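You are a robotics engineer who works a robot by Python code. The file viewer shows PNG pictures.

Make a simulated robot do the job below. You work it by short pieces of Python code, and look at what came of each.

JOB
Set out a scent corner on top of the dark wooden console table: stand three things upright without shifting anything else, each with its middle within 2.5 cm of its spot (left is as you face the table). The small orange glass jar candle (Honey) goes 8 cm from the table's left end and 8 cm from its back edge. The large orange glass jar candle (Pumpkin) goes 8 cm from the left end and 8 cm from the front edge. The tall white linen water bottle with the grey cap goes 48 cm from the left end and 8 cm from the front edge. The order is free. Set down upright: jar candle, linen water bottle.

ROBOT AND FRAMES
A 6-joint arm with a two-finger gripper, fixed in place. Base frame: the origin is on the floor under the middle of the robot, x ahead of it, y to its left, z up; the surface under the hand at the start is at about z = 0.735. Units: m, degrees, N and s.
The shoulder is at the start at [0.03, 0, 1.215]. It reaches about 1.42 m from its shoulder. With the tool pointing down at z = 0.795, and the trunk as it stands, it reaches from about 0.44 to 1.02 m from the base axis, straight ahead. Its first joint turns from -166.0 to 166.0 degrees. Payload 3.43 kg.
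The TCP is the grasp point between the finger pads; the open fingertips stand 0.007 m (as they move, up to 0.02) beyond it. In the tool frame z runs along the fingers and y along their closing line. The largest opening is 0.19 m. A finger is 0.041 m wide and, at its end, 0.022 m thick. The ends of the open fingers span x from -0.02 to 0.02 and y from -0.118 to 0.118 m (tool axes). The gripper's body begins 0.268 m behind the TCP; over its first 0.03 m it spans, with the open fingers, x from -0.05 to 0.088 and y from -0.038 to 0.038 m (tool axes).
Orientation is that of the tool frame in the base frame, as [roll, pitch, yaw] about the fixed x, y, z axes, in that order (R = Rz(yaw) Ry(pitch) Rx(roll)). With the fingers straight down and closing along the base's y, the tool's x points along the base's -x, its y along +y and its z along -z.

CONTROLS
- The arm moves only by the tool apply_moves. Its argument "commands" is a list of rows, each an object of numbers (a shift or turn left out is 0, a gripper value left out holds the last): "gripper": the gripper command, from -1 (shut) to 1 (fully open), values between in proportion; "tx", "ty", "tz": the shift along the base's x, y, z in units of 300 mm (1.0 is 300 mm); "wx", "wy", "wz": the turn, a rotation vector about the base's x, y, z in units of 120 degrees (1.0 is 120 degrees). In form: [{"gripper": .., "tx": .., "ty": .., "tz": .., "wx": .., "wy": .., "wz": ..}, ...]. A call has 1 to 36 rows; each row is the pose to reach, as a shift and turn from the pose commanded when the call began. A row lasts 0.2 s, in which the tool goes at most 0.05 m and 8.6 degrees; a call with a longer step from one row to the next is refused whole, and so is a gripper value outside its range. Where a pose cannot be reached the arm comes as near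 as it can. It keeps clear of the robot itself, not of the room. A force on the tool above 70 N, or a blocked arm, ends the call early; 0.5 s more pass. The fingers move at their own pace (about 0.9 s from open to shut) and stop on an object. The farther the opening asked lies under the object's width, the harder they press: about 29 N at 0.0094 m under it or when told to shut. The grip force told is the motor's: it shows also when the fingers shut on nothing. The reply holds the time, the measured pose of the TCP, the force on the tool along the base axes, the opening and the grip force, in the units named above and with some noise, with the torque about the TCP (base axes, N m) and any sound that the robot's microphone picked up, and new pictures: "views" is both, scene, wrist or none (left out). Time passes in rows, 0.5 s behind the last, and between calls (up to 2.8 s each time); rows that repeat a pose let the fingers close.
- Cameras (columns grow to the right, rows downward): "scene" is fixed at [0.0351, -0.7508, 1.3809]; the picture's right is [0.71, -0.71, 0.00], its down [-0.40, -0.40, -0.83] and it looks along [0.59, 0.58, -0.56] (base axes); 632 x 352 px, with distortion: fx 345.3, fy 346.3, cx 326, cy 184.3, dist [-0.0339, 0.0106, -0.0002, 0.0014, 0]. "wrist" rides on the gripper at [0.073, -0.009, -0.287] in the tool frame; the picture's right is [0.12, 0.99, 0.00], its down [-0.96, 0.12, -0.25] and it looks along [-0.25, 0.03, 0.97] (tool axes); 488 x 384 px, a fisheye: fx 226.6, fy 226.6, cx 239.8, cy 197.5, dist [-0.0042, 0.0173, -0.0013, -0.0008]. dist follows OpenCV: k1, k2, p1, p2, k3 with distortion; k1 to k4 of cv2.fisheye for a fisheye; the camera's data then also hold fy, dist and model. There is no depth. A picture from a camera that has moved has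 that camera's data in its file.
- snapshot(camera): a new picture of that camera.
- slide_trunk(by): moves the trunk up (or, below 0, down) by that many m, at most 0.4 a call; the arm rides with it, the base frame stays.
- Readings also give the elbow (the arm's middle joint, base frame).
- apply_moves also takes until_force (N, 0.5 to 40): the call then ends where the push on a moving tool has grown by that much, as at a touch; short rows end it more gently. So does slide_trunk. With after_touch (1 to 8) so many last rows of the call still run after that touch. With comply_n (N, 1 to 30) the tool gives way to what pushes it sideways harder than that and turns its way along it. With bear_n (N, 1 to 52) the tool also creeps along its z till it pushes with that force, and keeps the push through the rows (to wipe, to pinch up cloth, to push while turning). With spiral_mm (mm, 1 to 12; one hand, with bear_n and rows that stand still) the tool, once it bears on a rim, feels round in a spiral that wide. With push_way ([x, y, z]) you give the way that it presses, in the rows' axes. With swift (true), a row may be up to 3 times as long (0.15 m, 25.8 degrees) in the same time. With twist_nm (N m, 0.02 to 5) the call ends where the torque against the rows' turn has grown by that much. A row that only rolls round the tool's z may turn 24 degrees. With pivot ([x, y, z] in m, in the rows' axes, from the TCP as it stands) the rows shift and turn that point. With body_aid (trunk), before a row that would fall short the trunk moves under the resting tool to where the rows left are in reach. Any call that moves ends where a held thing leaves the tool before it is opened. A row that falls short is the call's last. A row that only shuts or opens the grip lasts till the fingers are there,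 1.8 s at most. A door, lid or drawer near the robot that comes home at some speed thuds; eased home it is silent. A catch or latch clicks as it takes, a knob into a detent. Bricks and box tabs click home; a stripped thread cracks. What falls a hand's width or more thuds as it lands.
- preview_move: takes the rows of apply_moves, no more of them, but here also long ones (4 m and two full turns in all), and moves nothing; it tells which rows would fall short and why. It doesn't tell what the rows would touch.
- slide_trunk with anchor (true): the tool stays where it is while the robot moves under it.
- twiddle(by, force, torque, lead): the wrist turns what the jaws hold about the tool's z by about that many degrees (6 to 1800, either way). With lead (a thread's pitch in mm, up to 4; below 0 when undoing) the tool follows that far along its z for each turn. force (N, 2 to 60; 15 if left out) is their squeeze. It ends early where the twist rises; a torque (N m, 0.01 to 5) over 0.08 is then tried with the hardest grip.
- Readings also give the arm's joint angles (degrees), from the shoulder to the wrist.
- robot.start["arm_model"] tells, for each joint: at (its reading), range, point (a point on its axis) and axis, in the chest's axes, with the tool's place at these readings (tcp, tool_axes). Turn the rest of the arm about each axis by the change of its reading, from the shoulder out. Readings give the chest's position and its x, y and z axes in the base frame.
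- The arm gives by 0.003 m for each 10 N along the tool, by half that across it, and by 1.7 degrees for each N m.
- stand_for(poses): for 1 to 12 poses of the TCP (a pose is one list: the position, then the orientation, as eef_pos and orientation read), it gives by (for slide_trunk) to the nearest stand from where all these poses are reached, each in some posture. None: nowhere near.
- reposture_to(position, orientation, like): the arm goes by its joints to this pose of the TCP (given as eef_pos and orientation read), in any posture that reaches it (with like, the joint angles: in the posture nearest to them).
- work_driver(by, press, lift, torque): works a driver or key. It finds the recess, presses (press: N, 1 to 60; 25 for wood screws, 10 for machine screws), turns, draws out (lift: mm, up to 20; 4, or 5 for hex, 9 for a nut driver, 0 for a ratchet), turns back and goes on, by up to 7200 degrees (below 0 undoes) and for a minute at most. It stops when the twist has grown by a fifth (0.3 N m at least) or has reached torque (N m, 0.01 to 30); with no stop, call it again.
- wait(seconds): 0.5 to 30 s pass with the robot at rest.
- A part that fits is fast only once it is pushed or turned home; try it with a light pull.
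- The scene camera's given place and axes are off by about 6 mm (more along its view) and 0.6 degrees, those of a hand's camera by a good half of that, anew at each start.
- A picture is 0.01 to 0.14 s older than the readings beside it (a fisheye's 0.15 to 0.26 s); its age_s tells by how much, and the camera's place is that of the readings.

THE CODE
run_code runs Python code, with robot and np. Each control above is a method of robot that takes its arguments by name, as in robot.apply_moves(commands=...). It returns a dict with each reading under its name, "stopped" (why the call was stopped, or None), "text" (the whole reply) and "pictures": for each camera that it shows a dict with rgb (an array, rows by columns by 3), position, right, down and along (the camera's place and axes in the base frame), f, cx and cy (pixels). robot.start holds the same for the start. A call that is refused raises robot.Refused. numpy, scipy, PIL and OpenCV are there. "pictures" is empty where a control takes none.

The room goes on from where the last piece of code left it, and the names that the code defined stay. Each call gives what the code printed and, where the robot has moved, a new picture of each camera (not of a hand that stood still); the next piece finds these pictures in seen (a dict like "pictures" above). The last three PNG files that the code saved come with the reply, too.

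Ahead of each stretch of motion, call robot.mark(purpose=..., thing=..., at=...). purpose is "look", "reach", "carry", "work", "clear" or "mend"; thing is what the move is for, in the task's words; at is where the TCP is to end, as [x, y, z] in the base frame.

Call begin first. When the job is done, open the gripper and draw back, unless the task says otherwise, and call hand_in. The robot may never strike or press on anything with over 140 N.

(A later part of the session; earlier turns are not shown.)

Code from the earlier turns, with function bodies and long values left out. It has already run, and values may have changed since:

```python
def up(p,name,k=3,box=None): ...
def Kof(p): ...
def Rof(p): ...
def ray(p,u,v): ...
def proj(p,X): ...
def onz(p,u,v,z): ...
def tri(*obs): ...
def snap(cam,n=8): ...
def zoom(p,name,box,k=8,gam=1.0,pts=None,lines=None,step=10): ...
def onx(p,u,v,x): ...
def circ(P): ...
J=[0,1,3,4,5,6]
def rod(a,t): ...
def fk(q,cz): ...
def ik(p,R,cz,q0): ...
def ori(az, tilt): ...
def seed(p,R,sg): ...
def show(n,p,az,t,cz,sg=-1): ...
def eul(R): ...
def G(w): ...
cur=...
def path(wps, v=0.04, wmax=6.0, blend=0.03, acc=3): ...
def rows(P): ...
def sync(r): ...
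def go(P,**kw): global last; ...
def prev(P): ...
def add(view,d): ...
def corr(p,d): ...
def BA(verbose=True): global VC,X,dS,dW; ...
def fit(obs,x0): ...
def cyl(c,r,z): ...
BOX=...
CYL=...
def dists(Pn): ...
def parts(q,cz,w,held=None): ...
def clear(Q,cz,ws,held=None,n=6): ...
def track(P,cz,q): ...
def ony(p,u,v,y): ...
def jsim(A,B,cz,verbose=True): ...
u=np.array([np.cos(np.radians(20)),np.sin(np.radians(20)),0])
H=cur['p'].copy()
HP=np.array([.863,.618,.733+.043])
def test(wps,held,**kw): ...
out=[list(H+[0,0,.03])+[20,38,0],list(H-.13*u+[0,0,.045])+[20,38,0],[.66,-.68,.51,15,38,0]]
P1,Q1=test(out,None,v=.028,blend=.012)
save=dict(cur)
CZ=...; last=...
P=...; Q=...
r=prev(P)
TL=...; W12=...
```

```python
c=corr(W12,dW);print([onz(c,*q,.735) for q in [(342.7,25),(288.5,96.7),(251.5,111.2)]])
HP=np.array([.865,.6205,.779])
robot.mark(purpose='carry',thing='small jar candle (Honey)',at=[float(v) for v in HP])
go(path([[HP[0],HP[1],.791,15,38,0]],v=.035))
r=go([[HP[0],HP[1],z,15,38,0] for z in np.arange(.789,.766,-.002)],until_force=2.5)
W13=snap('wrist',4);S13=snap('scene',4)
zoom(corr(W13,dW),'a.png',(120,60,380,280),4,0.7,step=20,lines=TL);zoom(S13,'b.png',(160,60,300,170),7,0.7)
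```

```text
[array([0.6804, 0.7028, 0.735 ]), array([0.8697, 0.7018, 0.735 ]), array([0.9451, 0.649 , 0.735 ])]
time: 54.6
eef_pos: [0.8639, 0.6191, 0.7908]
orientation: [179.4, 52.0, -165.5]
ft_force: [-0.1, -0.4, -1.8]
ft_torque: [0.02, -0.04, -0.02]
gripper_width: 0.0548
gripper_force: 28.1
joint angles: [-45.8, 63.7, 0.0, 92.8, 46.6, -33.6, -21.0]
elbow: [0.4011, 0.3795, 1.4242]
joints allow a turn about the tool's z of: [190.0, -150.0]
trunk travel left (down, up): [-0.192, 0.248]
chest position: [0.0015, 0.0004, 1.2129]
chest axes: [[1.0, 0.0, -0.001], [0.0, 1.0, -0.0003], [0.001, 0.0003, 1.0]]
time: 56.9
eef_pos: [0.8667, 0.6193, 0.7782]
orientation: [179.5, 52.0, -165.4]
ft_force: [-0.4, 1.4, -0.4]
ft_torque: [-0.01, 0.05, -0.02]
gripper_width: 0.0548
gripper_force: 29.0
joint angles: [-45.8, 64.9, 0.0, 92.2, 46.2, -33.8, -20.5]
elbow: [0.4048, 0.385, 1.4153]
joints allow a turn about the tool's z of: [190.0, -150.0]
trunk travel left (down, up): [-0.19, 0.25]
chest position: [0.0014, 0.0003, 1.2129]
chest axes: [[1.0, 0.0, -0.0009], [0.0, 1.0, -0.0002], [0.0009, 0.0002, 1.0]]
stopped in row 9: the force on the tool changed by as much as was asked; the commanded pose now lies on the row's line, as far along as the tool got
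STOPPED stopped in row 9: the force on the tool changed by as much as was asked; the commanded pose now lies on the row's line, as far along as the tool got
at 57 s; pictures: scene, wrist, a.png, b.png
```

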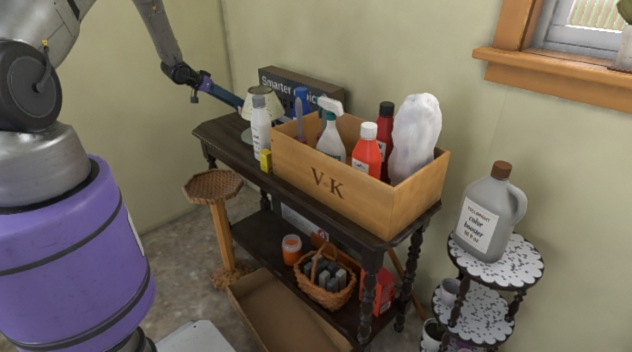

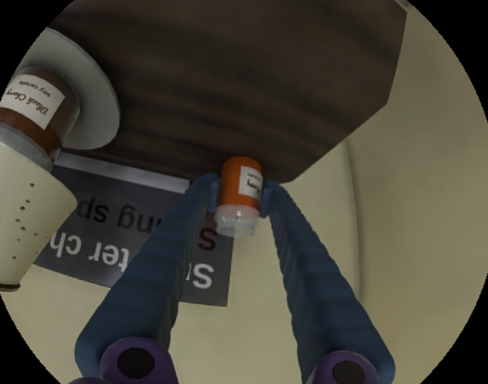

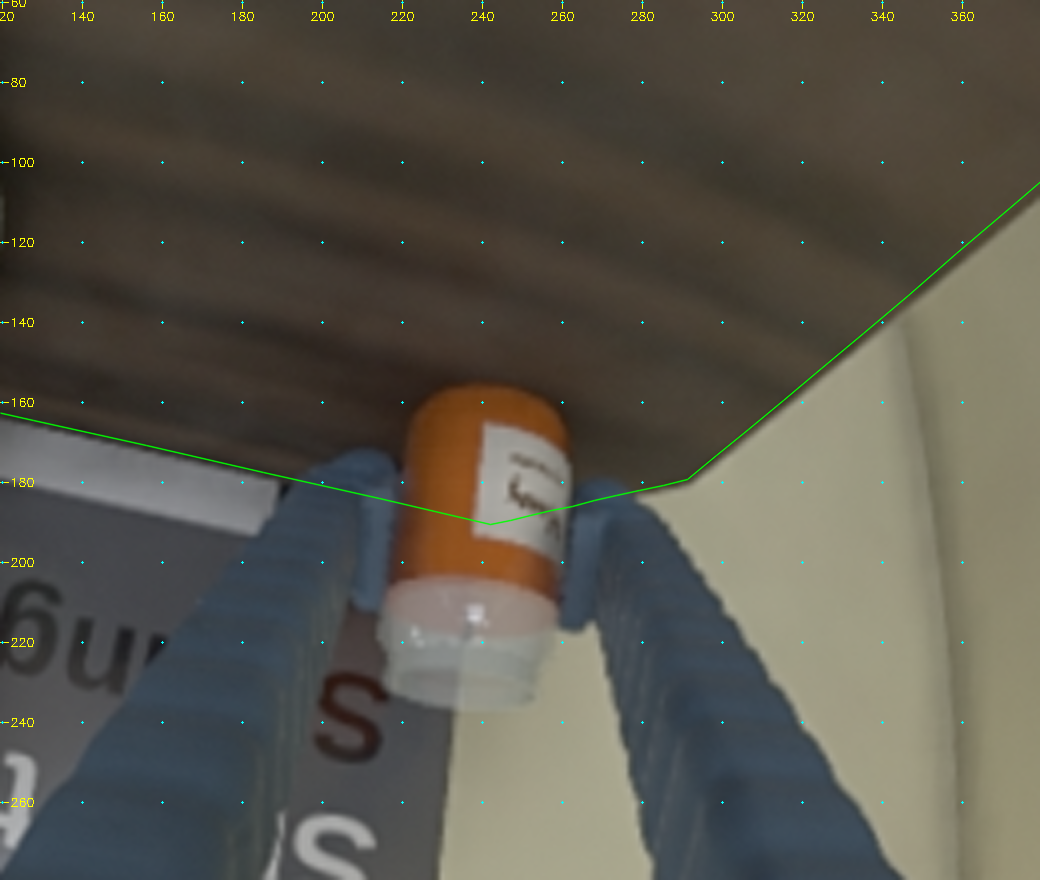

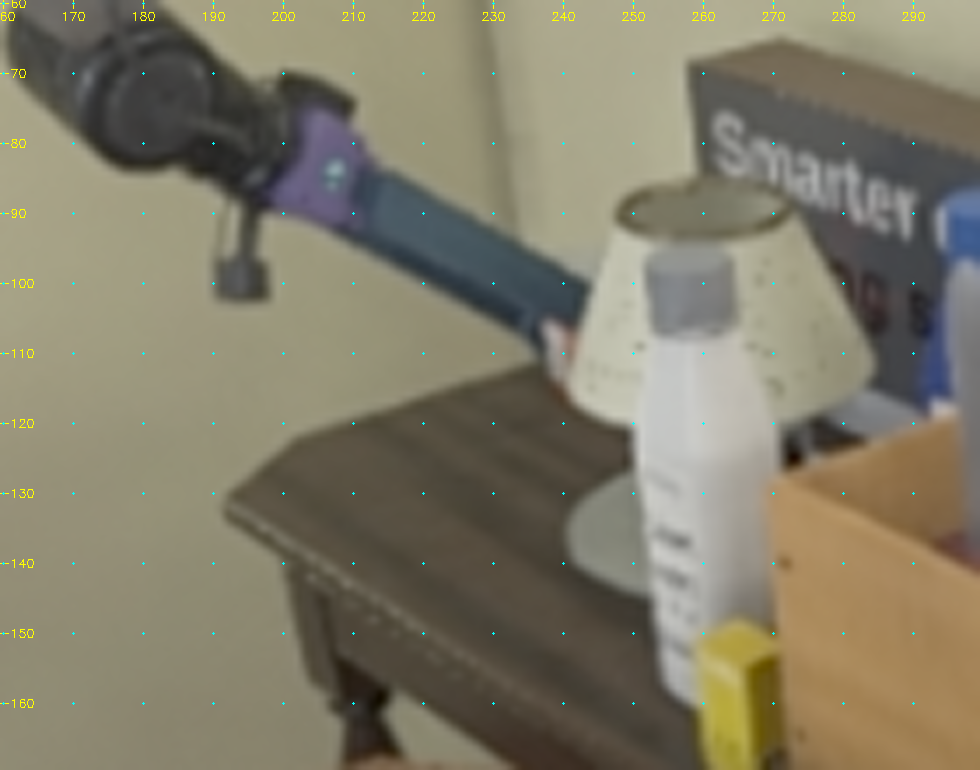

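```python
x,y,z=cur['p'];az=cur['az'];t=cur['t'];u=np.array([np.cos(np.radians(az)),np.sin(np.radians(az)),0]);e=cur['p']-.10*u+[0,0,.04]
robot.mark(purpose='clear',thing='small jar candle (Honey)',at=[float(v) for v in e])
cur['w']=.09
P=np.r_[[[x,y,z-.0004,az,t,.062],[x,y,z-.0004,az,t,.09]],path([list(e)+[az,t,.11]],v=.03,acc=3)]
go(P);W14=snap('wrist')
zoom(corr(W14,dW),'a.png',(120,60,380,280),4,0.7,step=20,lines=TL+[cyl([.865,.62],.027,.735),cyl([.865,.62],.025,.83)])
Sc=VC['S'];c9=VC['W9']
zoom(c9,'b.png',(380,80,488,210),9,0.55);zoom(VC['W10'],'c.png',(360,110,488,250),8,0.5)
print(tri((Sc,291.3,239.7),(VC['W7'],330.7,233.5)),tri((Sc,291.3,239.7),(VC['W8'],457.8,126.8)))
print('basket FL',tri((Sc,293.5,265),(VC['W8'],450.5,98.5)),'BL',tri((Sc,316,249.5),(VC['W8'],437,125)))
```

```text
time: 59.2
eef_pos: [0.7697, 0.5926, 0.8194]
orientation: [-180.0, 51.9, -164.9]
ft_force: [-0.1, 1.5, 1.0]
ft_torque: [0.01, 0.0, 0.02]
gripper_width: 0.1094
gripper_force: 0.1
joint angles: [-50.2, 57.6, 0.0, 107.3, 44.5, -40.3, -13.5]
elbow: [0.3518, 0.388, 1.4798]
joints allow a turn about the tool's z of: [180.0, -160.0]
trunk travel left (down, up): [-0.19, 0.25]
chest position: [0.0013, 0.0002, 1.2129]
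chest axes: [[1.0, 0.0, -0.0008], [0.0, 1.0, -0.0001], [0.0008, 0.0001, 1.0]]
(array([0.7509, 0.1802, 0.2972]), [0.0023, 0.0023]) (array([0.7619, 0.1924, 0.2801]), [0.0018, 0.0018])
basket FL (array([0.6696, 0.0755, 0.2618]), [0.0087, 0.0087]) BL (array([0.7672, 0.0353, 0.3187]), [0.0056, 0.0056])
at 59 s; pictures: scene, wrist, a.png, b.png, c.png
```

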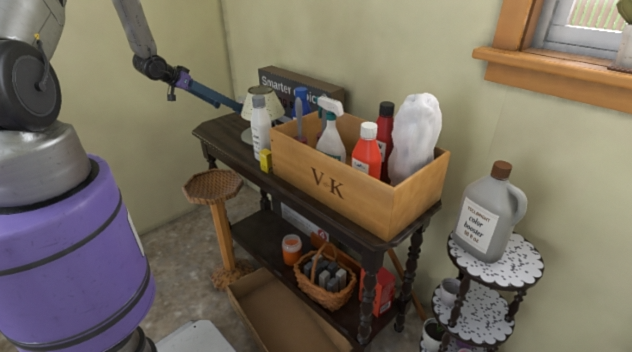

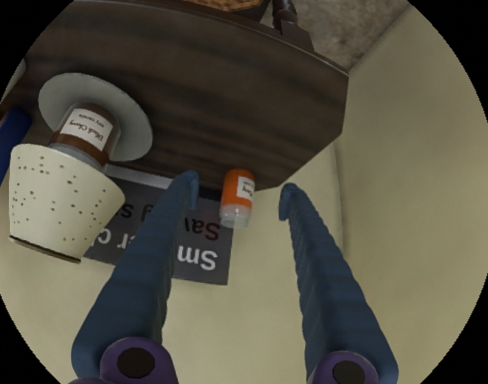

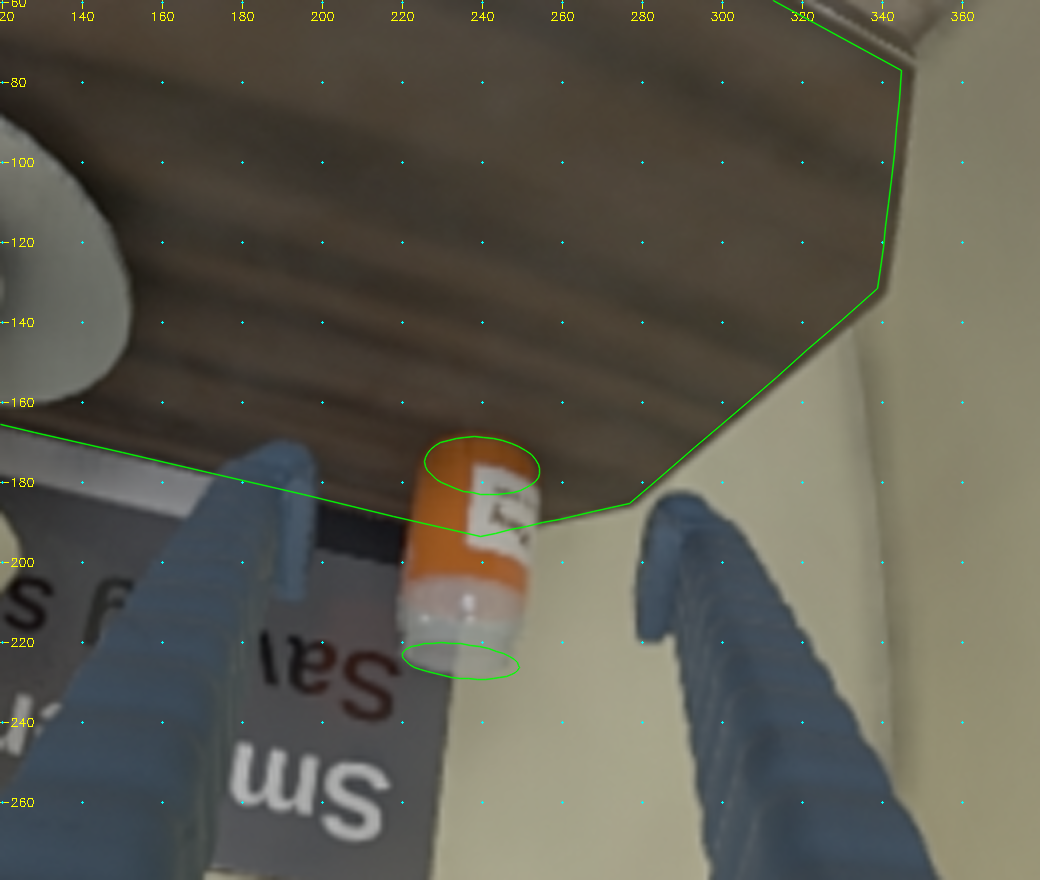

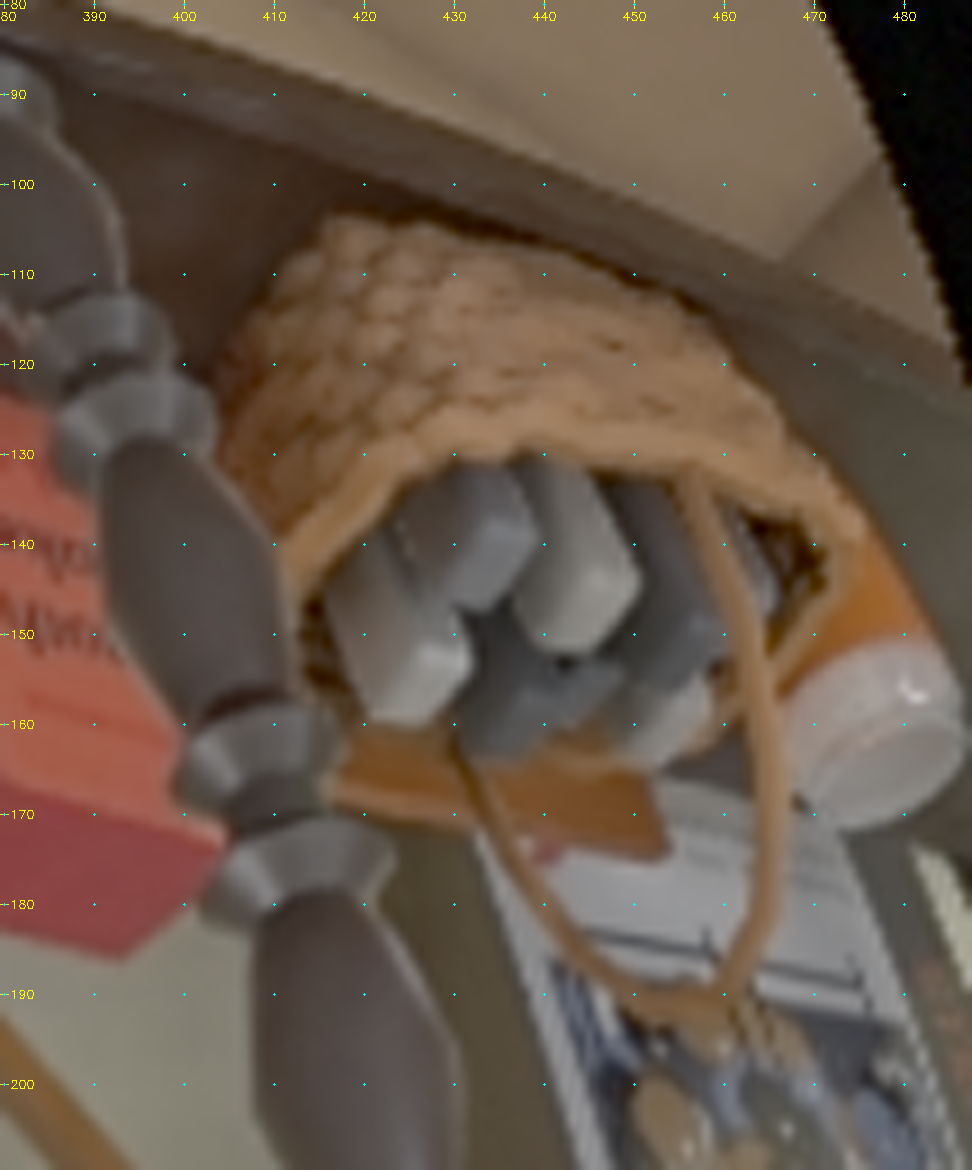

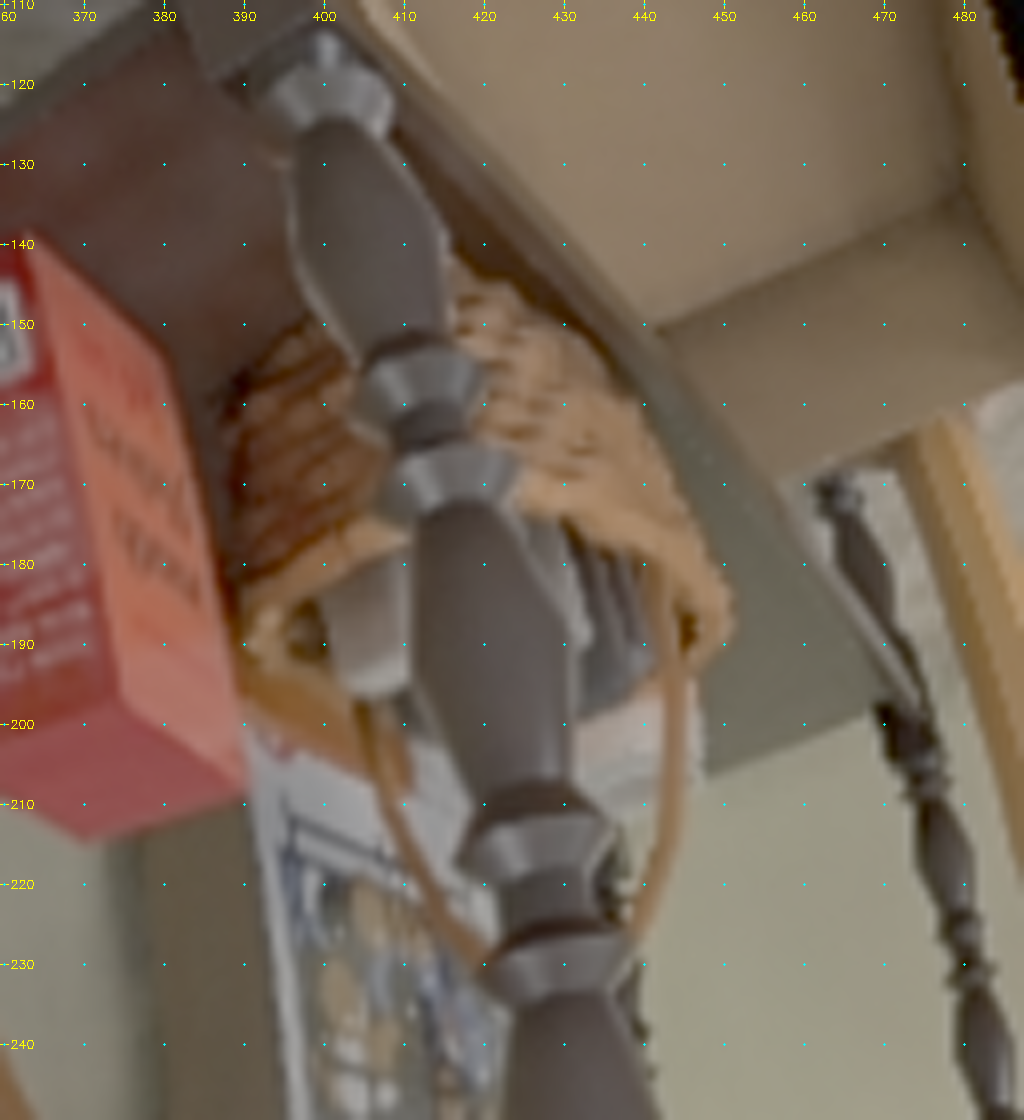

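```python
CYL['honey']=(.865,.62,.03,.73,.83);BOX['shelf']=(.63,.915,-.36,.64,.14,.18);BOX['basket']=(.65,.82,-.19,.085,.17,.29)
qn=np.array(last['joint angles'])[J];PK=np.array([.75,.18,.225])
for cz in (1.03,1.07):
  for t in (28,34,40):
    for az in (-10,0):
        show('pk',PK,az,t,cz);R=ori(az,t);q,e=ik(PK,R,cz,seed(PK,R,-1));clear([q],cz,.125,n=7)
```

```text
pk -10 28 1.03 [-34. 105.  95.  39. -77.  14.] 0.0 elb [0.475 0.302 0.84 ] wr [0.389 0.244 0.42 ]
[(('fore', 'wick'), (0.004, 0)), (('fing', 'basket'), (0.005, 0)), (('fing', 'shelf'), (0.022, 0)), (('fing', 'card'), (0.072, 0)), (('upper', 'top'), (0.073, 0)), (('fore', 'top'), (0.073, 0)), (('upper', 'bottle'), (0.092, 0))]
pk 0 28 1.03 [-27. 106.  98.  24. -84.  11.] 0.0 elb [0.506 0.243 0.83 ] wr [0.384 0.18  0.42 ]
[(('fing', 'basket'), (0.006, 0)), (('fing', 'shelf'), (0.022, 0)), (('upper', 'top'), (0.043, 0)), (('upper', 'bottle'), (0.046, 0)), (('fore', 'top'), (0.048, 0)), (('upper', 'yellow'), (0.049, 0)), (('fore', 'wick'), (0.049, 0))]
pk -10 34 1.03 [-32. 101.  98.  36. -71.  14.] 0.0 elb [0.495 0.293 0.878] wr [0.411 0.24  0.457]
[(('fore', 'wick'), (0.005, 0)), (('fing', 'basket'), (0.005, 0)), (('fing', 'shelf'), (0.022, 0)), (('fore', 'top'), (0.061, 0)), (('upper', 'bottle'), (0.069, 0)), (('fing', 'card'), (0.072, 0)), (('wrist', 'wick'), (0.074, 0))]
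pk 0 34 1.03 [-26. 102. 102.  22. -78.  10.] 0.0 elb [0.524 0.237 0.869] wr [0.406 0.18  0.457]
[(('fing', 'basket'), (0.006, 0)), (('fing', 'shelf'), (0.022, 0)), (('upper', 'bottle'), (0.028, 0)), (('fore', 'top'), (0.041, 0)), (('upper', 'yellow'), (0.043, 0)), (('fore', 'bottle'), (0.048, 0)), (('fore', 'wick'), (0.052, 0))]
pk -10 40 1.03 [-30.  97. 101.  33. -64.  13.] 0.0 elb [0.514 0.28  0.915] wr [0.437 0.235 0.492]
[(('fing', 'basket'), (0.005, 0)), (('fore', 'wick'), (0.006, 0)), (('fing', 'shelf'), (0.022, 0)), (('fore', 'top'), (0.047, 0)), (('wrist', 'wick'), (0.047, 0)), (('upper', 'bottle'), (0.048, 0)), (('fore', 'bottle'), (0.068, 0))]
pk 0 40 1.03 [-24.  98. 104.  19. -70.   9.] 0.0 elb [0.539 0.228 0.908] wr [0.432 0.18  0.492]
[(('fing', 'basket'), (0.006, 0)), (('upper', 'bottle'), (0.012, 0)), (('fing', 'shelf'), (0.022, 0)), (('fore', 'top'), (0.032, 0)), (('fore', 'bottle'), (0.032, 0)), (('fore', 'yellow'), (0.046, 0)), (('upper', 'yellow'), (0.052, 0))]
pk -10 28 1.07 [-34. 109.  89.  40. -75.  13.] 0.0 elb [0.463 0.294 0.843] wr [0.389 0.244 0.42 ]
[(('fing', 'basket'), (0.005, 0)), (('fore', 'wick'), (0.01, 0)), (('fing', 'shelf'), (0.022, 0)), (('fing', 'card'), (0.072, 0)), (('upper', 'top'), (0.084, 0)), (('fore', 'top'), (0.084, 0)), (('upper', 'bottle'), (0.1, 0))]
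pk 0 28 1.07 [-27. 110.  92.  24. -82.  10.] 0.0 elb [0.493 0.236 0.834] wr [0.384 0.18  0.42 ]
[(('fing', 'basket'), (0.006, 0)), (('fing', 'shelf'), (0.022, 0)), (('fore', 'wick'), (0.054, 0)), (('upper', 'top'), (0.056, 0)), (('upper', 'yellow'), (0.057, 0)), (('upper', 'bottle'), (0.059, 0)), (('fore', 'top'), (0.059, 0))]
pk -10 34 1.07 [-32. 105.  93.  36. -70.  13.] 0.0 elb [0.485 0.287 0.88 ] wr [0.411 0.24  0.457]
[(('fing', 'basket'), (0.005, 0)), (('fore', 'wick'), (0.009, 0)), (('fing', 'shelf'), (0.022, 0)), (('fore', 'top'), (0.068, 0)), (('fing', 'card'), (0.072, 0)), (('wrist', 'wick'), (0.074, 0)), (('upper', 'bottle'), (0.077, 0))]
pk 0 34 1.07 [-26. 106.  96.  22. -76.  10.] 0.0 elb [0.513 0.232 0.873] wr [0.406 0.18  0.457]
[(('fing', 'basket'), (0.006, 0)), (('fing', 'shelf'), (0.022, 0)), (('upper', 'bottle'), (0.039, 0)), (('fore', 'top'), (0.049, 0)), (('upper', 'yellow'), (0.05, 0)), (('fore', 'wick'), (0.055, 0)), (('fore', 'bottle'), (0.059, 0))]
pk -10 40 1.07 [-30. 101.  95.  33. -63.  12.] 0.0 elb [0.506 0.275 0.917] wr [0.437 0.235 0.492]
[(('fing', 'basket'), (0.005, 0)), (('fore', 'wick'), (0.009, 0)), (('fing', 'shelf'), (0.022, 0)), (('wrist', 'wick'), (0.047, 0)), (('fore', 'top'), (0.052, 0)), (('upper', 'bottle'), (0.054, 0)), (('fing', 'card'), (0.072, 0))]
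pk 0 40 1.07 [-24. 102.  99.  20. -69.   9.] 0.0 elb [0.53  0.224 0.911] wr [0.432 0.18  0.492]
[(('fing', 'basket'), (0.006, 0)), (('upper', 'bottle'), (0.021, 0)), (('fing', 'shelf'), (0.022, 0)), (('fore', 'top'), (0.038, 0)), (('fore', 'bottle'), (0.041, 0)), (('fore', 'yellow'), (0.051, 0)), (('fore', 'wick'), (0.056, 0))]
at 59 s; pictures: none, as the robot has not moved
```

```python
def parts(q,cz,w,held=None):
    p,R,P=fk(q,cz);L=lambda a,b,n=12:np.linspace(a,b,n);T=lambda *v:p+R@np.array(v)
    d={'upper':(L(P[1],P[3]),.08),'fore':(np.r_[L(P[3],P[4],6),L(P[4],P[5])],.055),'wrist':(L(P[5],T(0,0,-.28),5),.065),'cam':(L(T(.073,0,-.31),T(.073,0,-.29),2),.03)}
    d['fing']=(np.concatenate([L(T(x,s*.04,-.25),T(x,s*(w/2+.013),.005),25) for s in(-1,1) for x in(-.008,.008)]),.014)
    if held: d['held']=(L(p-[0,0,held[1]-held[0]*.6],p+[0,0,held[2]-held[0]*.6],3),held[0]*1.15)
    return d
print([onz(VC['S'],*q,.583)[:2] for q in [(182,187),(193,174),(213,168),(233,170),(243,181),(235,191),(213,198),(192,196)]])
CYL['wick']=(.55,.427,.128,.55,.587)
for cz in (1.05,1.08):
  for t in (22,26,30):
    for az in (-4,0):
        show('pk',PK,az,t,cz);R=ori(az,t);q,e=ik(PK,R,cz,seed(PK,R,-1));clear([q],cz,.125,n=7)
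```

```text
[array([0.448 , 0.4929]), array([0.5291, 0.5541]), array([0.6174, 0.5369]), array([0.6717, 0.4581]), array([0.6526, 0.3515]), array([0.5878, 0.3124]), array([0.4995, 0.3328]), array([0.4469, 0.4043])]
pk -4 22 1.05 [-32. 112.  90.  33. -86.  12.] 0.0 elb [0.465 0.268 0.797] wr [0.366 0.207 0.38 ]
[(('fing', 'basket'), (0.005, 0)), (('fing', 'shelf'), (0.022, 0)), (('fore', 'wick'), (0.024, 0)), (('upper', 'top'), (0.068, 0)), (('fing', 'card'), (0.072, 0)), (('fore', 'top'), (0.083, 0)), (('upper', 'apron'), (0.093, 0))]
pk 0 22 1.05 [-28. 112.  91.  26. -89.  11.] 0.0 elb [0.479 0.241 0.793] wr [0.365 0.18  0.38 ]
[(('fing', 'basket'), (0.006, 0)), (('fing', 'shelf'), (0.022, 0)), (('fore', 'wick'), (0.042, 0)), (('upper', 'top'), (0.055, 0)), (('fore', 'top'), (0.071, 0)), (('fing', 'card'), (0.072, 0)), (('upper', 'apron'), (0.079, 0))]
pk -4 26 1.05 [-31. 109.  93.  31. -82.  12.] 0.0 elb [0.48  0.267 0.823] wr [0.378 0.206 0.407]
[(('fing', 'basket'), (0.005, 0)), (('fing', 'shelf'), (0.022, 0)), (('fore', 'wick'), (0.027, 0)), (('upper', 'top'), (0.069, 0)), (('fore', 'top'), (0.07, 0)), (('fing', 'card'), (0.072, 0)), (('upper', 'bottle'), (0.086, 0))]
pk 0 26 1.05 [-28. 110.  94.  25. -85.  11.] 0.0 elb [0.493 0.241 0.819] wr [0.377 0.18  0.407]
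[(('fing', 'basket'), (0.006, 0)), (('fing', 'shelf'), (0.022, 0)), (('fore', 'wick'), (0.046, 0)), (('upper', 'top'), (0.056, 0)), (('fore', 'top'), (0.059, 0)), (('upper', 'yellow'), (0.068, 0)), (('upper', 'bottle'), (0.069, 0))]
pk -4 30 1.05 [-30. 106.  96.  29. -79.  12.] 0.0 elb [0.494 0.264 0.848] wr [0.391 0.205 0.433]
[(('fing', 'basket'), (0.005, 0)), (('fing', 'shelf'), (0.022, 0)), (('fore', 'wick'), (0.031, 0)), (('fore', 'top'), (0.057, 0)), (('upper', 'bottle'), (0.072, 0)), (('fing', 'card'), (0.072, 0)), (('upper', 'top'), (0.075, 0))]
pk 0 30 1.05 [-27. 107.  97.  23. -81.  10.] 0.0 elb [0.506 0.238 0.845] wr [0.391 0.18  0.433]
[(('fing', 'basket'), (0.006, 0)), (('fing', 'shelf'), (0.022, 0)), (('fore', 'top'), (0.048, 0)), (('fore', 'wick'), (0.05, 0)), (('upper', 'bottle'), (0.056, 0)), (('upper', 'yellow'), (0.059, 0)), (('upper', 'top'), (0.065, 0))]
pk -4 22 1.08 [-32. 115.  85.  33. -84.  11.] 0.0 elb [0.453 0.261 0.801] wr [0.366 0.207 0.38 ]
[(('fing', 'basket'), (0.005, 0)), (('fing', 'shelf'), (0.022, 0)), (('fore', 'wick'), (0.031, 0)), (('fing', 'card'), (0.072, 0)), (('upper', 'top'), (0.081, 0)), (('fore', 'top'), (0.093, 0)), (('upper', 'apron'), (0.105, 0))]
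pk 0 22 1.08 [-28. 115.  86.  26. -87.  10.] 0.0 elb [0.466 0.235 0.797] wr [0.365 0.18  0.38 ]
[(('fing', 'basket'), (0.006, 0)), (('fing', 'shelf'), (0.022, 0)), (('fore', 'wick'), (0.05, 0)), (('upper', 'top'), (0.067, 0)), (('fing', 'card'), (0.072, 0)), (('fore', 'top'), (0.082, 0)), (('upper', 'yellow'), (0.088, 0))]
pk -4 26 1.08 [-31. 112.  88.  31. -81.  12.] 0.0 elb [0.469 0.261 0.826] wr [0.378 0.206 0.407]
[(('fing', 'basket'), (0.005, 0)), (('fing', 'shelf'), (0.022, 0)), (('fore', 'wick'), (0.032, 0)), (('fing', 'card'), (0.072, 0)), (('fore', 'top'), (0.078, 0)), (('upper', 'top'), (0.079, 0)), (('upper', 'bottle'), (0.095, 0))]
pk 0 26 1.08 [-28. 112.  89.  25. -84.  10.] 0.0 elb [0.482 0.235 0.823] wr [0.377 0.18  0.407]
[(('fing', 'basket'), (0.006, 0)), (('fing', 'shelf'), (0.022, 0)), (('fore', 'wick'), (0.052, 0)), (('upper', 'top'), (0.067, 0)), (('fore', 'top'), (0.068, 0)), (('fing', 'card'), (0.072, 0)), (('upper', 'yellow'), (0.075, 0))]
pk -4 30 1.08 [-30. 109.  91.  29. -77.  11.] 0.0 elb [0.485 0.258 0.851] wr [0.391 0.205 0.433]
[(('fing', 'basket'), (0.005, 0)), (('fing', 'shelf'), (0.022, 0)), (('fore', 'wick'), (0.035, 0)), (('fore', 'top'), (0.064, 0)), (('fing', 'card'), (0.072, 0)), (('upper', 'bottle'), (0.08, 0)), (('upper', 'top'), (0.084, 0))]
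pk 0 30 1.08 [-27. 110.  92.  23. -80.  10.] 0.0 elb [0.496 0.233 0.848] wr [0.391 0.18  0.433]
[(('fing', 'basket'), (0.006, 0)), (('fing', 'shelf'), (0.022, 0)), (('fore', 'top'), (0.055, 0)), (('fore', 'wick'), (0.055, 0)), (('upper', 'bottle'), (0.065, 0)), (('upper', 'yellow'), (0.066, 0)), (('fing', 'card'), (0.072, 0))]
at 59 s; pictures: none, as the robot has not moved
```

```python
P1,Q1=test([[.55,.50,.83,-5,32,.125],[.505,.20,.68,-33,27,.125],[.515,.165,.50,-30,27,.125]],None,v=.045,blend=.05)
clear(Q1,CZ,.125,n=10);prev(P1);print(Q1[-1])
for k in (.5,1): clear([Q1[-1]],CZ-.14*k,.125)
save=dict(cur);cur.update(p=np.array([.515,.165,.36]),az=-30,t=27)
P=path([[.575,.175,.29,-10,27,.125],[.64,.18,.255,0,27,.125],list(PK)+[0,27,.125]],v=.02,wmax=4)
Q=track(P,CZ-.14,Q1[-1]);print(Q.round());clear(Q,CZ-.14,.125,n=10);cur.update(save)
print(robot.stand_for(poses=[list(a[:3])+eul(ori(a[3],a[4])) for a in P[::2]]))
```

```text
19 maxstep [4.3 4.8 3.5 6.5 3.9 4.1] min [-72.  57. 108.  46. -64. -13.] max [-51.  98. 125.  86. -42.  33.] travel [28. 42. 32. 47. 23. 45.]
[(('fing', 'top'), (0.028, 10)), (('fing', 'wick'), (0.028, 15)), (('fing', 'lampS'), (0.038, 2)), (('fing', 'apron'), (0.049, 11)), (('fing', 'lampT'), (0.077, 2)), (('fing', 'honey'), (0.079, 0)), (('wrist', 'wick'), (0.098, 18)), (('fing', 'bottle'), (0.099, 12)), (('fing', 'legFL'), (0.101, 3)), (('fing', 'yellow'), (0.121, 11))]
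every row is in reach
[-64.8408  98.4803 110.6407  80.0619 -64.2846  32.5317]
[(('fing', 'wick'), (0.065, 0)), (('wrist', 'wick'), (0.093, 0)), (('fing', 'wickP'), (0.131, 0)), (('wrist', 'body'), (0.145, 0)), (('fore', 'body'), (0.156, 0)), (('cam', 'wick'), (0.16, 0))]
[(('wrist', 'wick'), (0.105, 0)), (('fing', 'wick'), (0.11, 0)), (('fing', 'wickP'), (0.131, 0)), (('wrist', 'body'), (0.145, 0)), (('fore', 'body'), (0.156, 0)), (('fore', 'wick'), (0.159, 0))]
[[-65.  99. 111.  79. -65.  33.]
 [-64. 100. 111.  76. -67.  34.]
 [-62. 102. 110.  71. -70.  35.]
 [-60. 104. 110.  66. -73.  35.]
 [-57. 106. 109.  61. -78.  35.]
 [-54. 108. 109.  55. -82.  33.]
 [-50. 109. 107.  49. -85.  31.]
 [-45. 110. 106.  44. -88.  28.]
 [-41. 111. 105.  39. -90.  24.]
 [-38. 111. 103.  34. -91.  21.]
 [-35. 111. 101.  31. -90.  18.]
 [-33. 111.  99.  29. -89.  16.]
 [-31. 111.  97.  27. -88.  14.]
 [-30. 111.  95.  26. -86.  13.]
 [-28. 111.  93.  25. -85.  11.]
 [-28. 111.  92.  25. -84.  10.]
 [-27. 111.  91.  24. -83.  10.]]
[(('fing', 'basket'), (0.005, 9)), (('fing', 'shelf'), (0.022, 16)), (('fore', 'wick'), (0.051, 15)), (('wrist', 'body'), (0.061, 7)), (('fore', 'top'), (0.063, 16)), (('upper', 'top'), (0.066, 16)), (('upper', 'yellow'), (0.07, 16)), (('fore', 'body'), (0.071, 7)), (('fing', 'card'), (0.072, 16)), (('upper', 'bottle'), (0.073, 16))]
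{'stopped': None, 'text': 'by: -0.1', 'by': -0.1, 'pictures': {}}
at 59 s; pictures: scene, wrist
```

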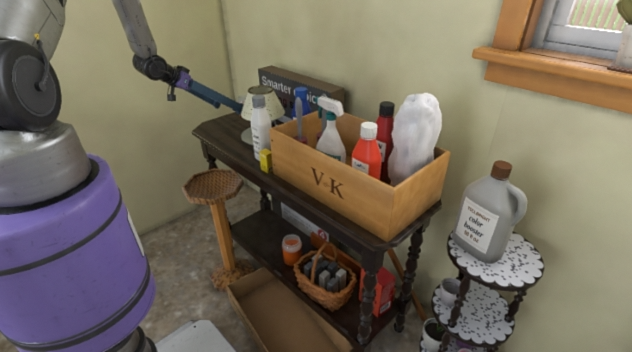

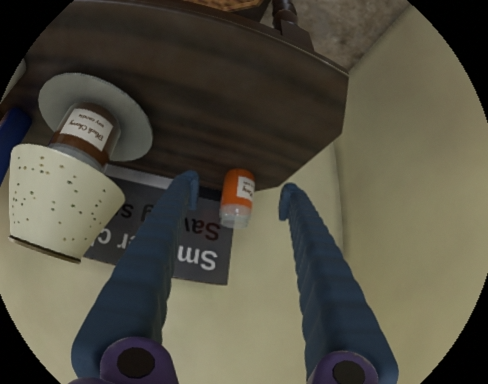

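```python
P1,Q1=test([[.54,.54,.84,-3,32,.115],[.485,.17,.69,-32,27,.12],[.505,.15,.50,-30,27,.12]],None,v=.045,blend=.05)
clear(Q1,CZ,.12,n=10);r=prev(P1)
robot.mark(purpose='reach',thing='large jar candle (Pumpkin)',at=[float(v) for v in PK])
if 'every row' in r['text']:
    go(P1);W15=snap('wrist');S15=snap('scene',4)
    zoom(W15,'a.png',(0,0,488,384),3,0.6,step=20);zoom(S15,'b.png',(80,40,400,352),4,0.7,step=20)
```

```text
21 maxstep [4.5 4.6 4.1 6.7 3.6 4.4] min [-74.  57. 108.  46. -64. -13.] max [-51.  99. 130.  85. -41.  36.] travel [32. 43. 39. 44. 23. 50.]
[(('fing', 'top'), (0.049, 12)), (('fing', 'lampS'), (0.05, 1)), (('fing', 'wick'), (0.055, 17)), (('fing', 'apron'), (0.069, 16)), (('fing', 'honey'), (0.078, 0)), (('fing', 'lampT'), (0.087, 0)), (('fing', 'bottle'), (0.103, 14)), (('fing', 'legFL'), (0.105, 2)), (('wrist', 'wick'), (0.114, 20)), (('fing', 'yellow'), (0.115, 15))]
every row is in reach
time: 64.3
eef_pos: [0.5022, 0.1508, 0.5003]
orientation: [-179.3, 63.1, 150.2]
ft_force: [0.1, -0.3, 0.0]
ft_torque: [-0.08, 0.04, -0.03]
gripper_width: 0.1186
gripper_force: 0.0
joint angles: [-65.7, 98.9, 0.0, 112.4, 80.3, -64.1, 34.6]
elbow: [0.2576, 0.5072, 1.0808]
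joints allow a turn about the tool's z of: [130.0, -200.0]
trunk travel left (down, up): [-0.19, 0.25]
chest position: [0.0009, 0.0003, 1.2129]
chest axes: [[1.0, 0.0, -0.0005], [0.0, 1.0, -0.0001], [0.0005, 0.0001, 1.0]]
at 64 s; pictures: scene, wrist, a.png, b.png
```

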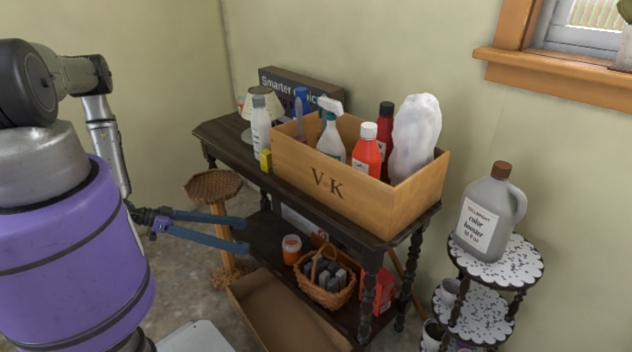

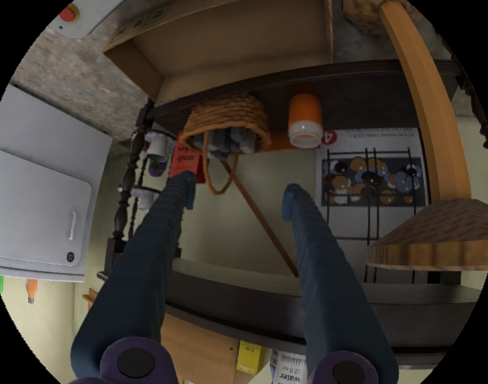

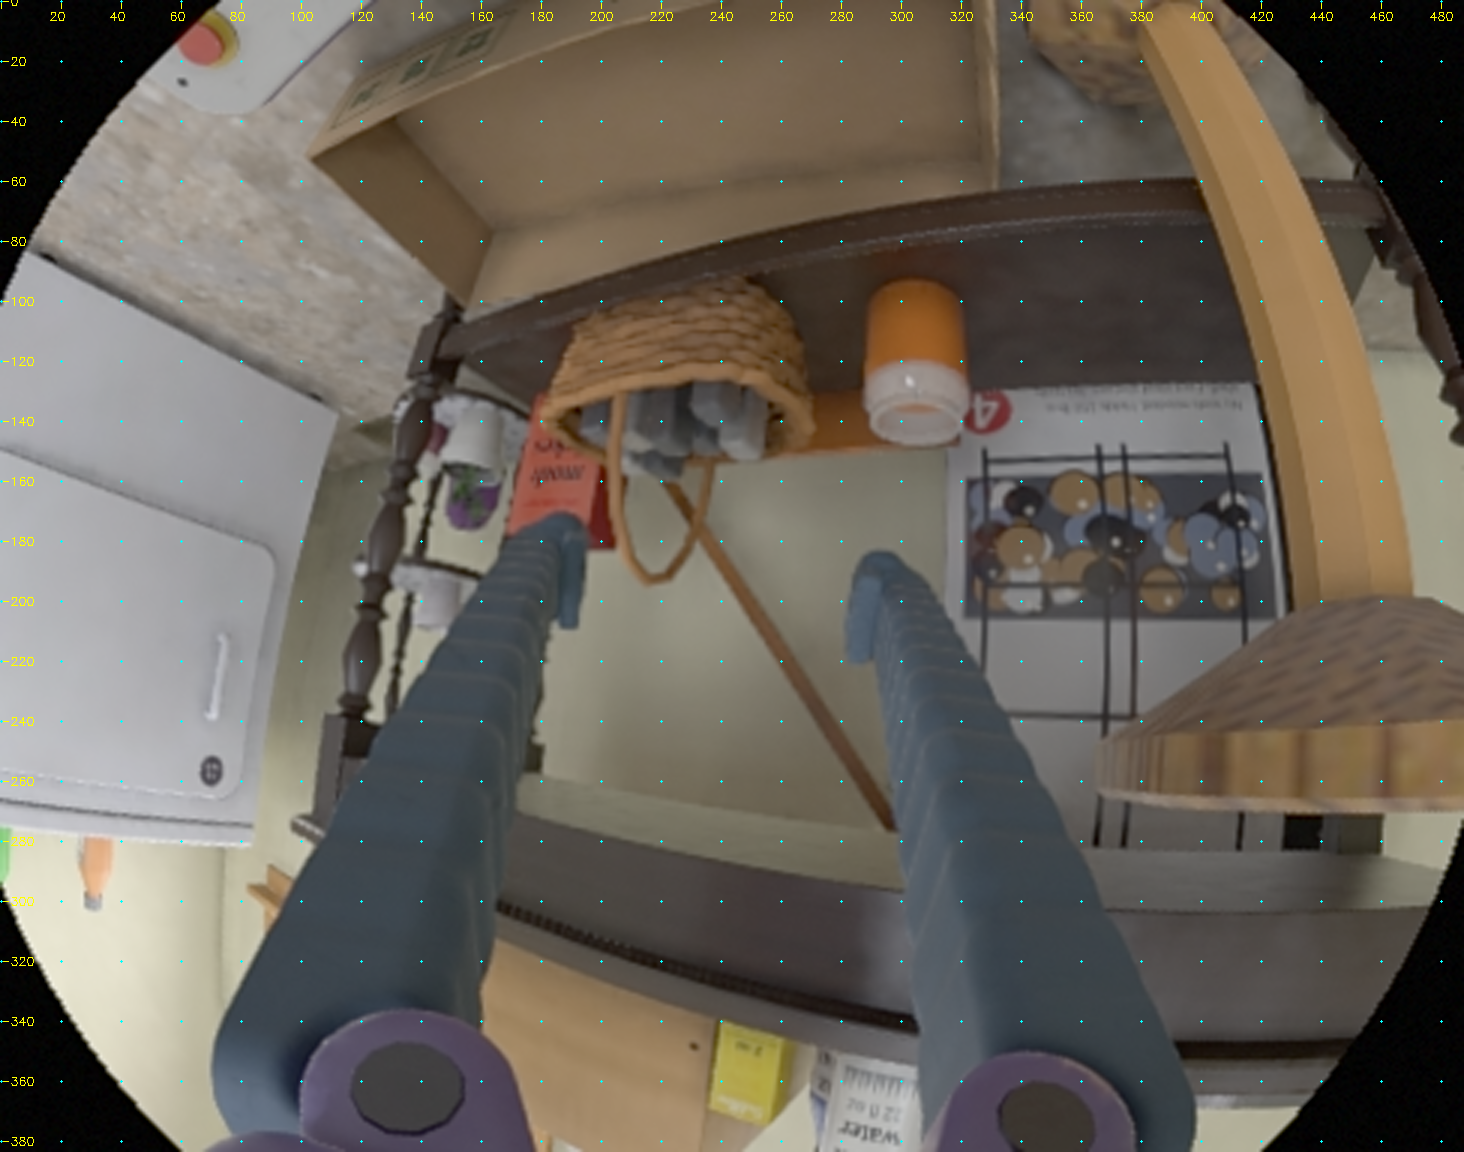

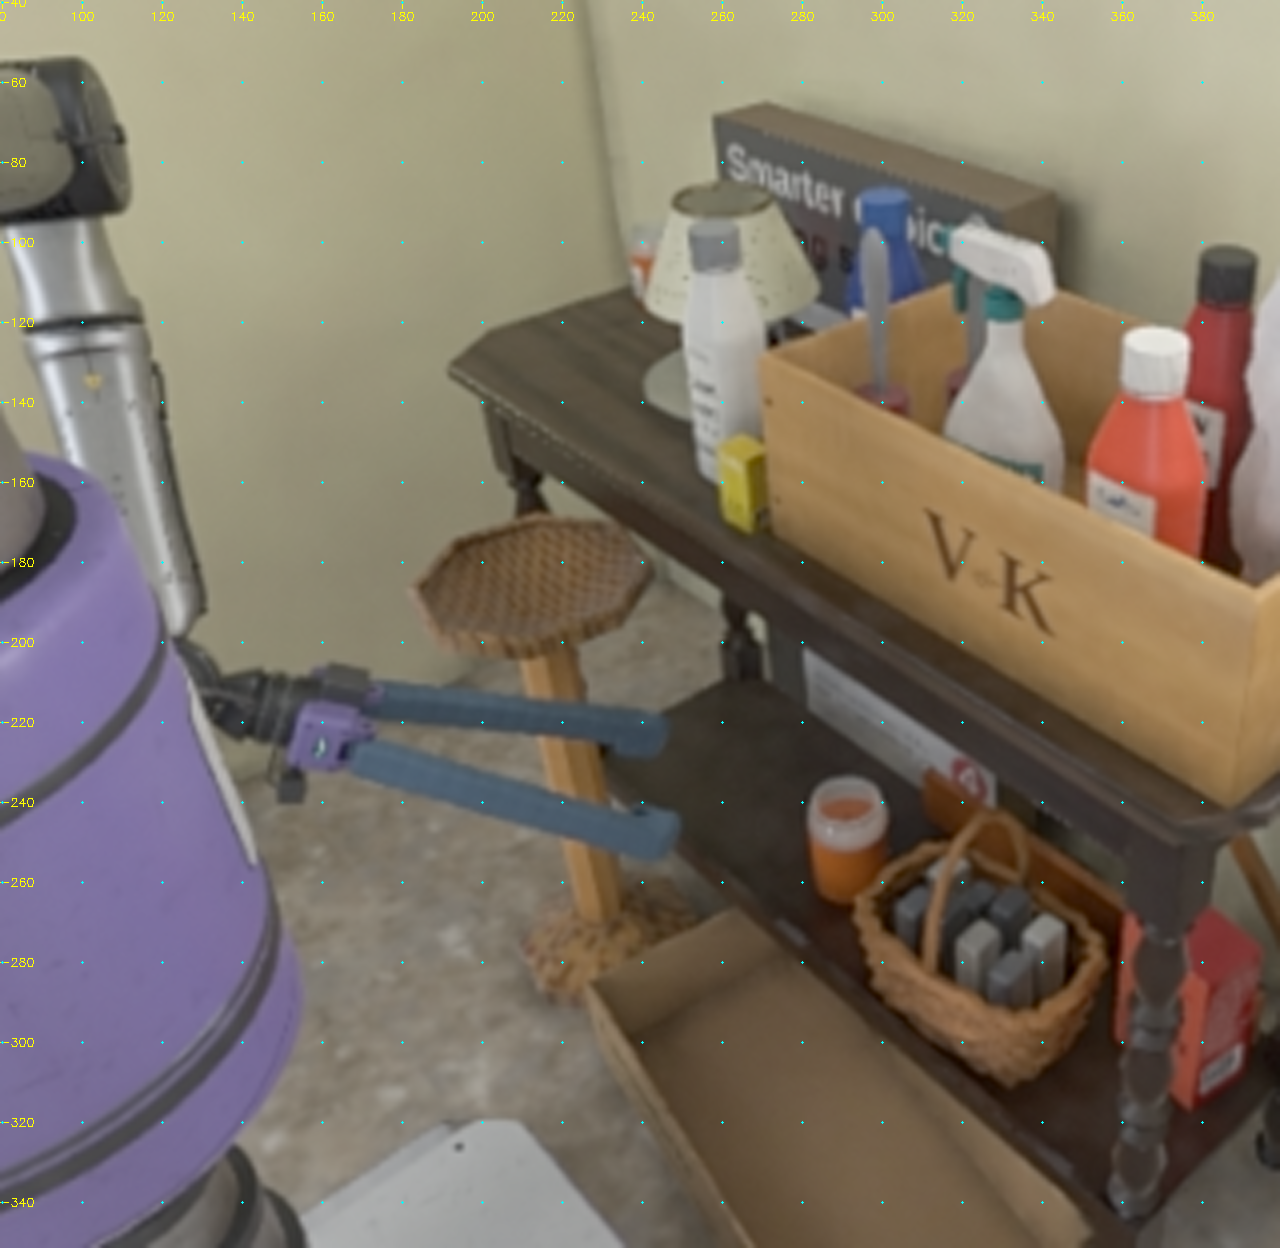

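```python
last=robot.slide_trunk(by=-.14);print(last['text']);cur['p']=cur['p']+[0,0,-.14];CZ=last['chest position'][2];qn=np.array(last['joint angles'])[J]
W16=snap('wrist')
zoom(W15,'a.png',(230,60,350,170),9,0.6);zoom(W16,'b.png',(220,90,360,220),9,0.6)
print(tri((VC['S'],291.3,239.7),(corr(W15,dW),304.8,140.3)))
```

```text
time: 66.5
eef_pos: [0.5032, 0.1514, 0.3614]
orientation: [-179.3, 63.1, 150.2]
ft_force: [0.4, 0.5, -0.1]
ft_torque: [0.01, 0.04, -0.01]
gripper_width: 0.1186
gripper_force: 0.0
joint angles: [-65.7, 98.9, 0.0, 112.3, 80.3, -64.2, 34.6]
elbow: [0.2593, 0.5082, 0.9401]
trunk travel left (down, up): [-0.05, 0.39]
chest position: [0.0019, -0.0005, 1.072]
chest axes: [[1.0, 0.0, -0.0003], [0.0, 1.0, 0.0], [0.0003, 0.0, 1.0]]
(array([0.7555, 0.1828, 0.2895]), [0.0023, 0.0023])
at 67 s; pictures: scene, wrist, a.png, b.png
```

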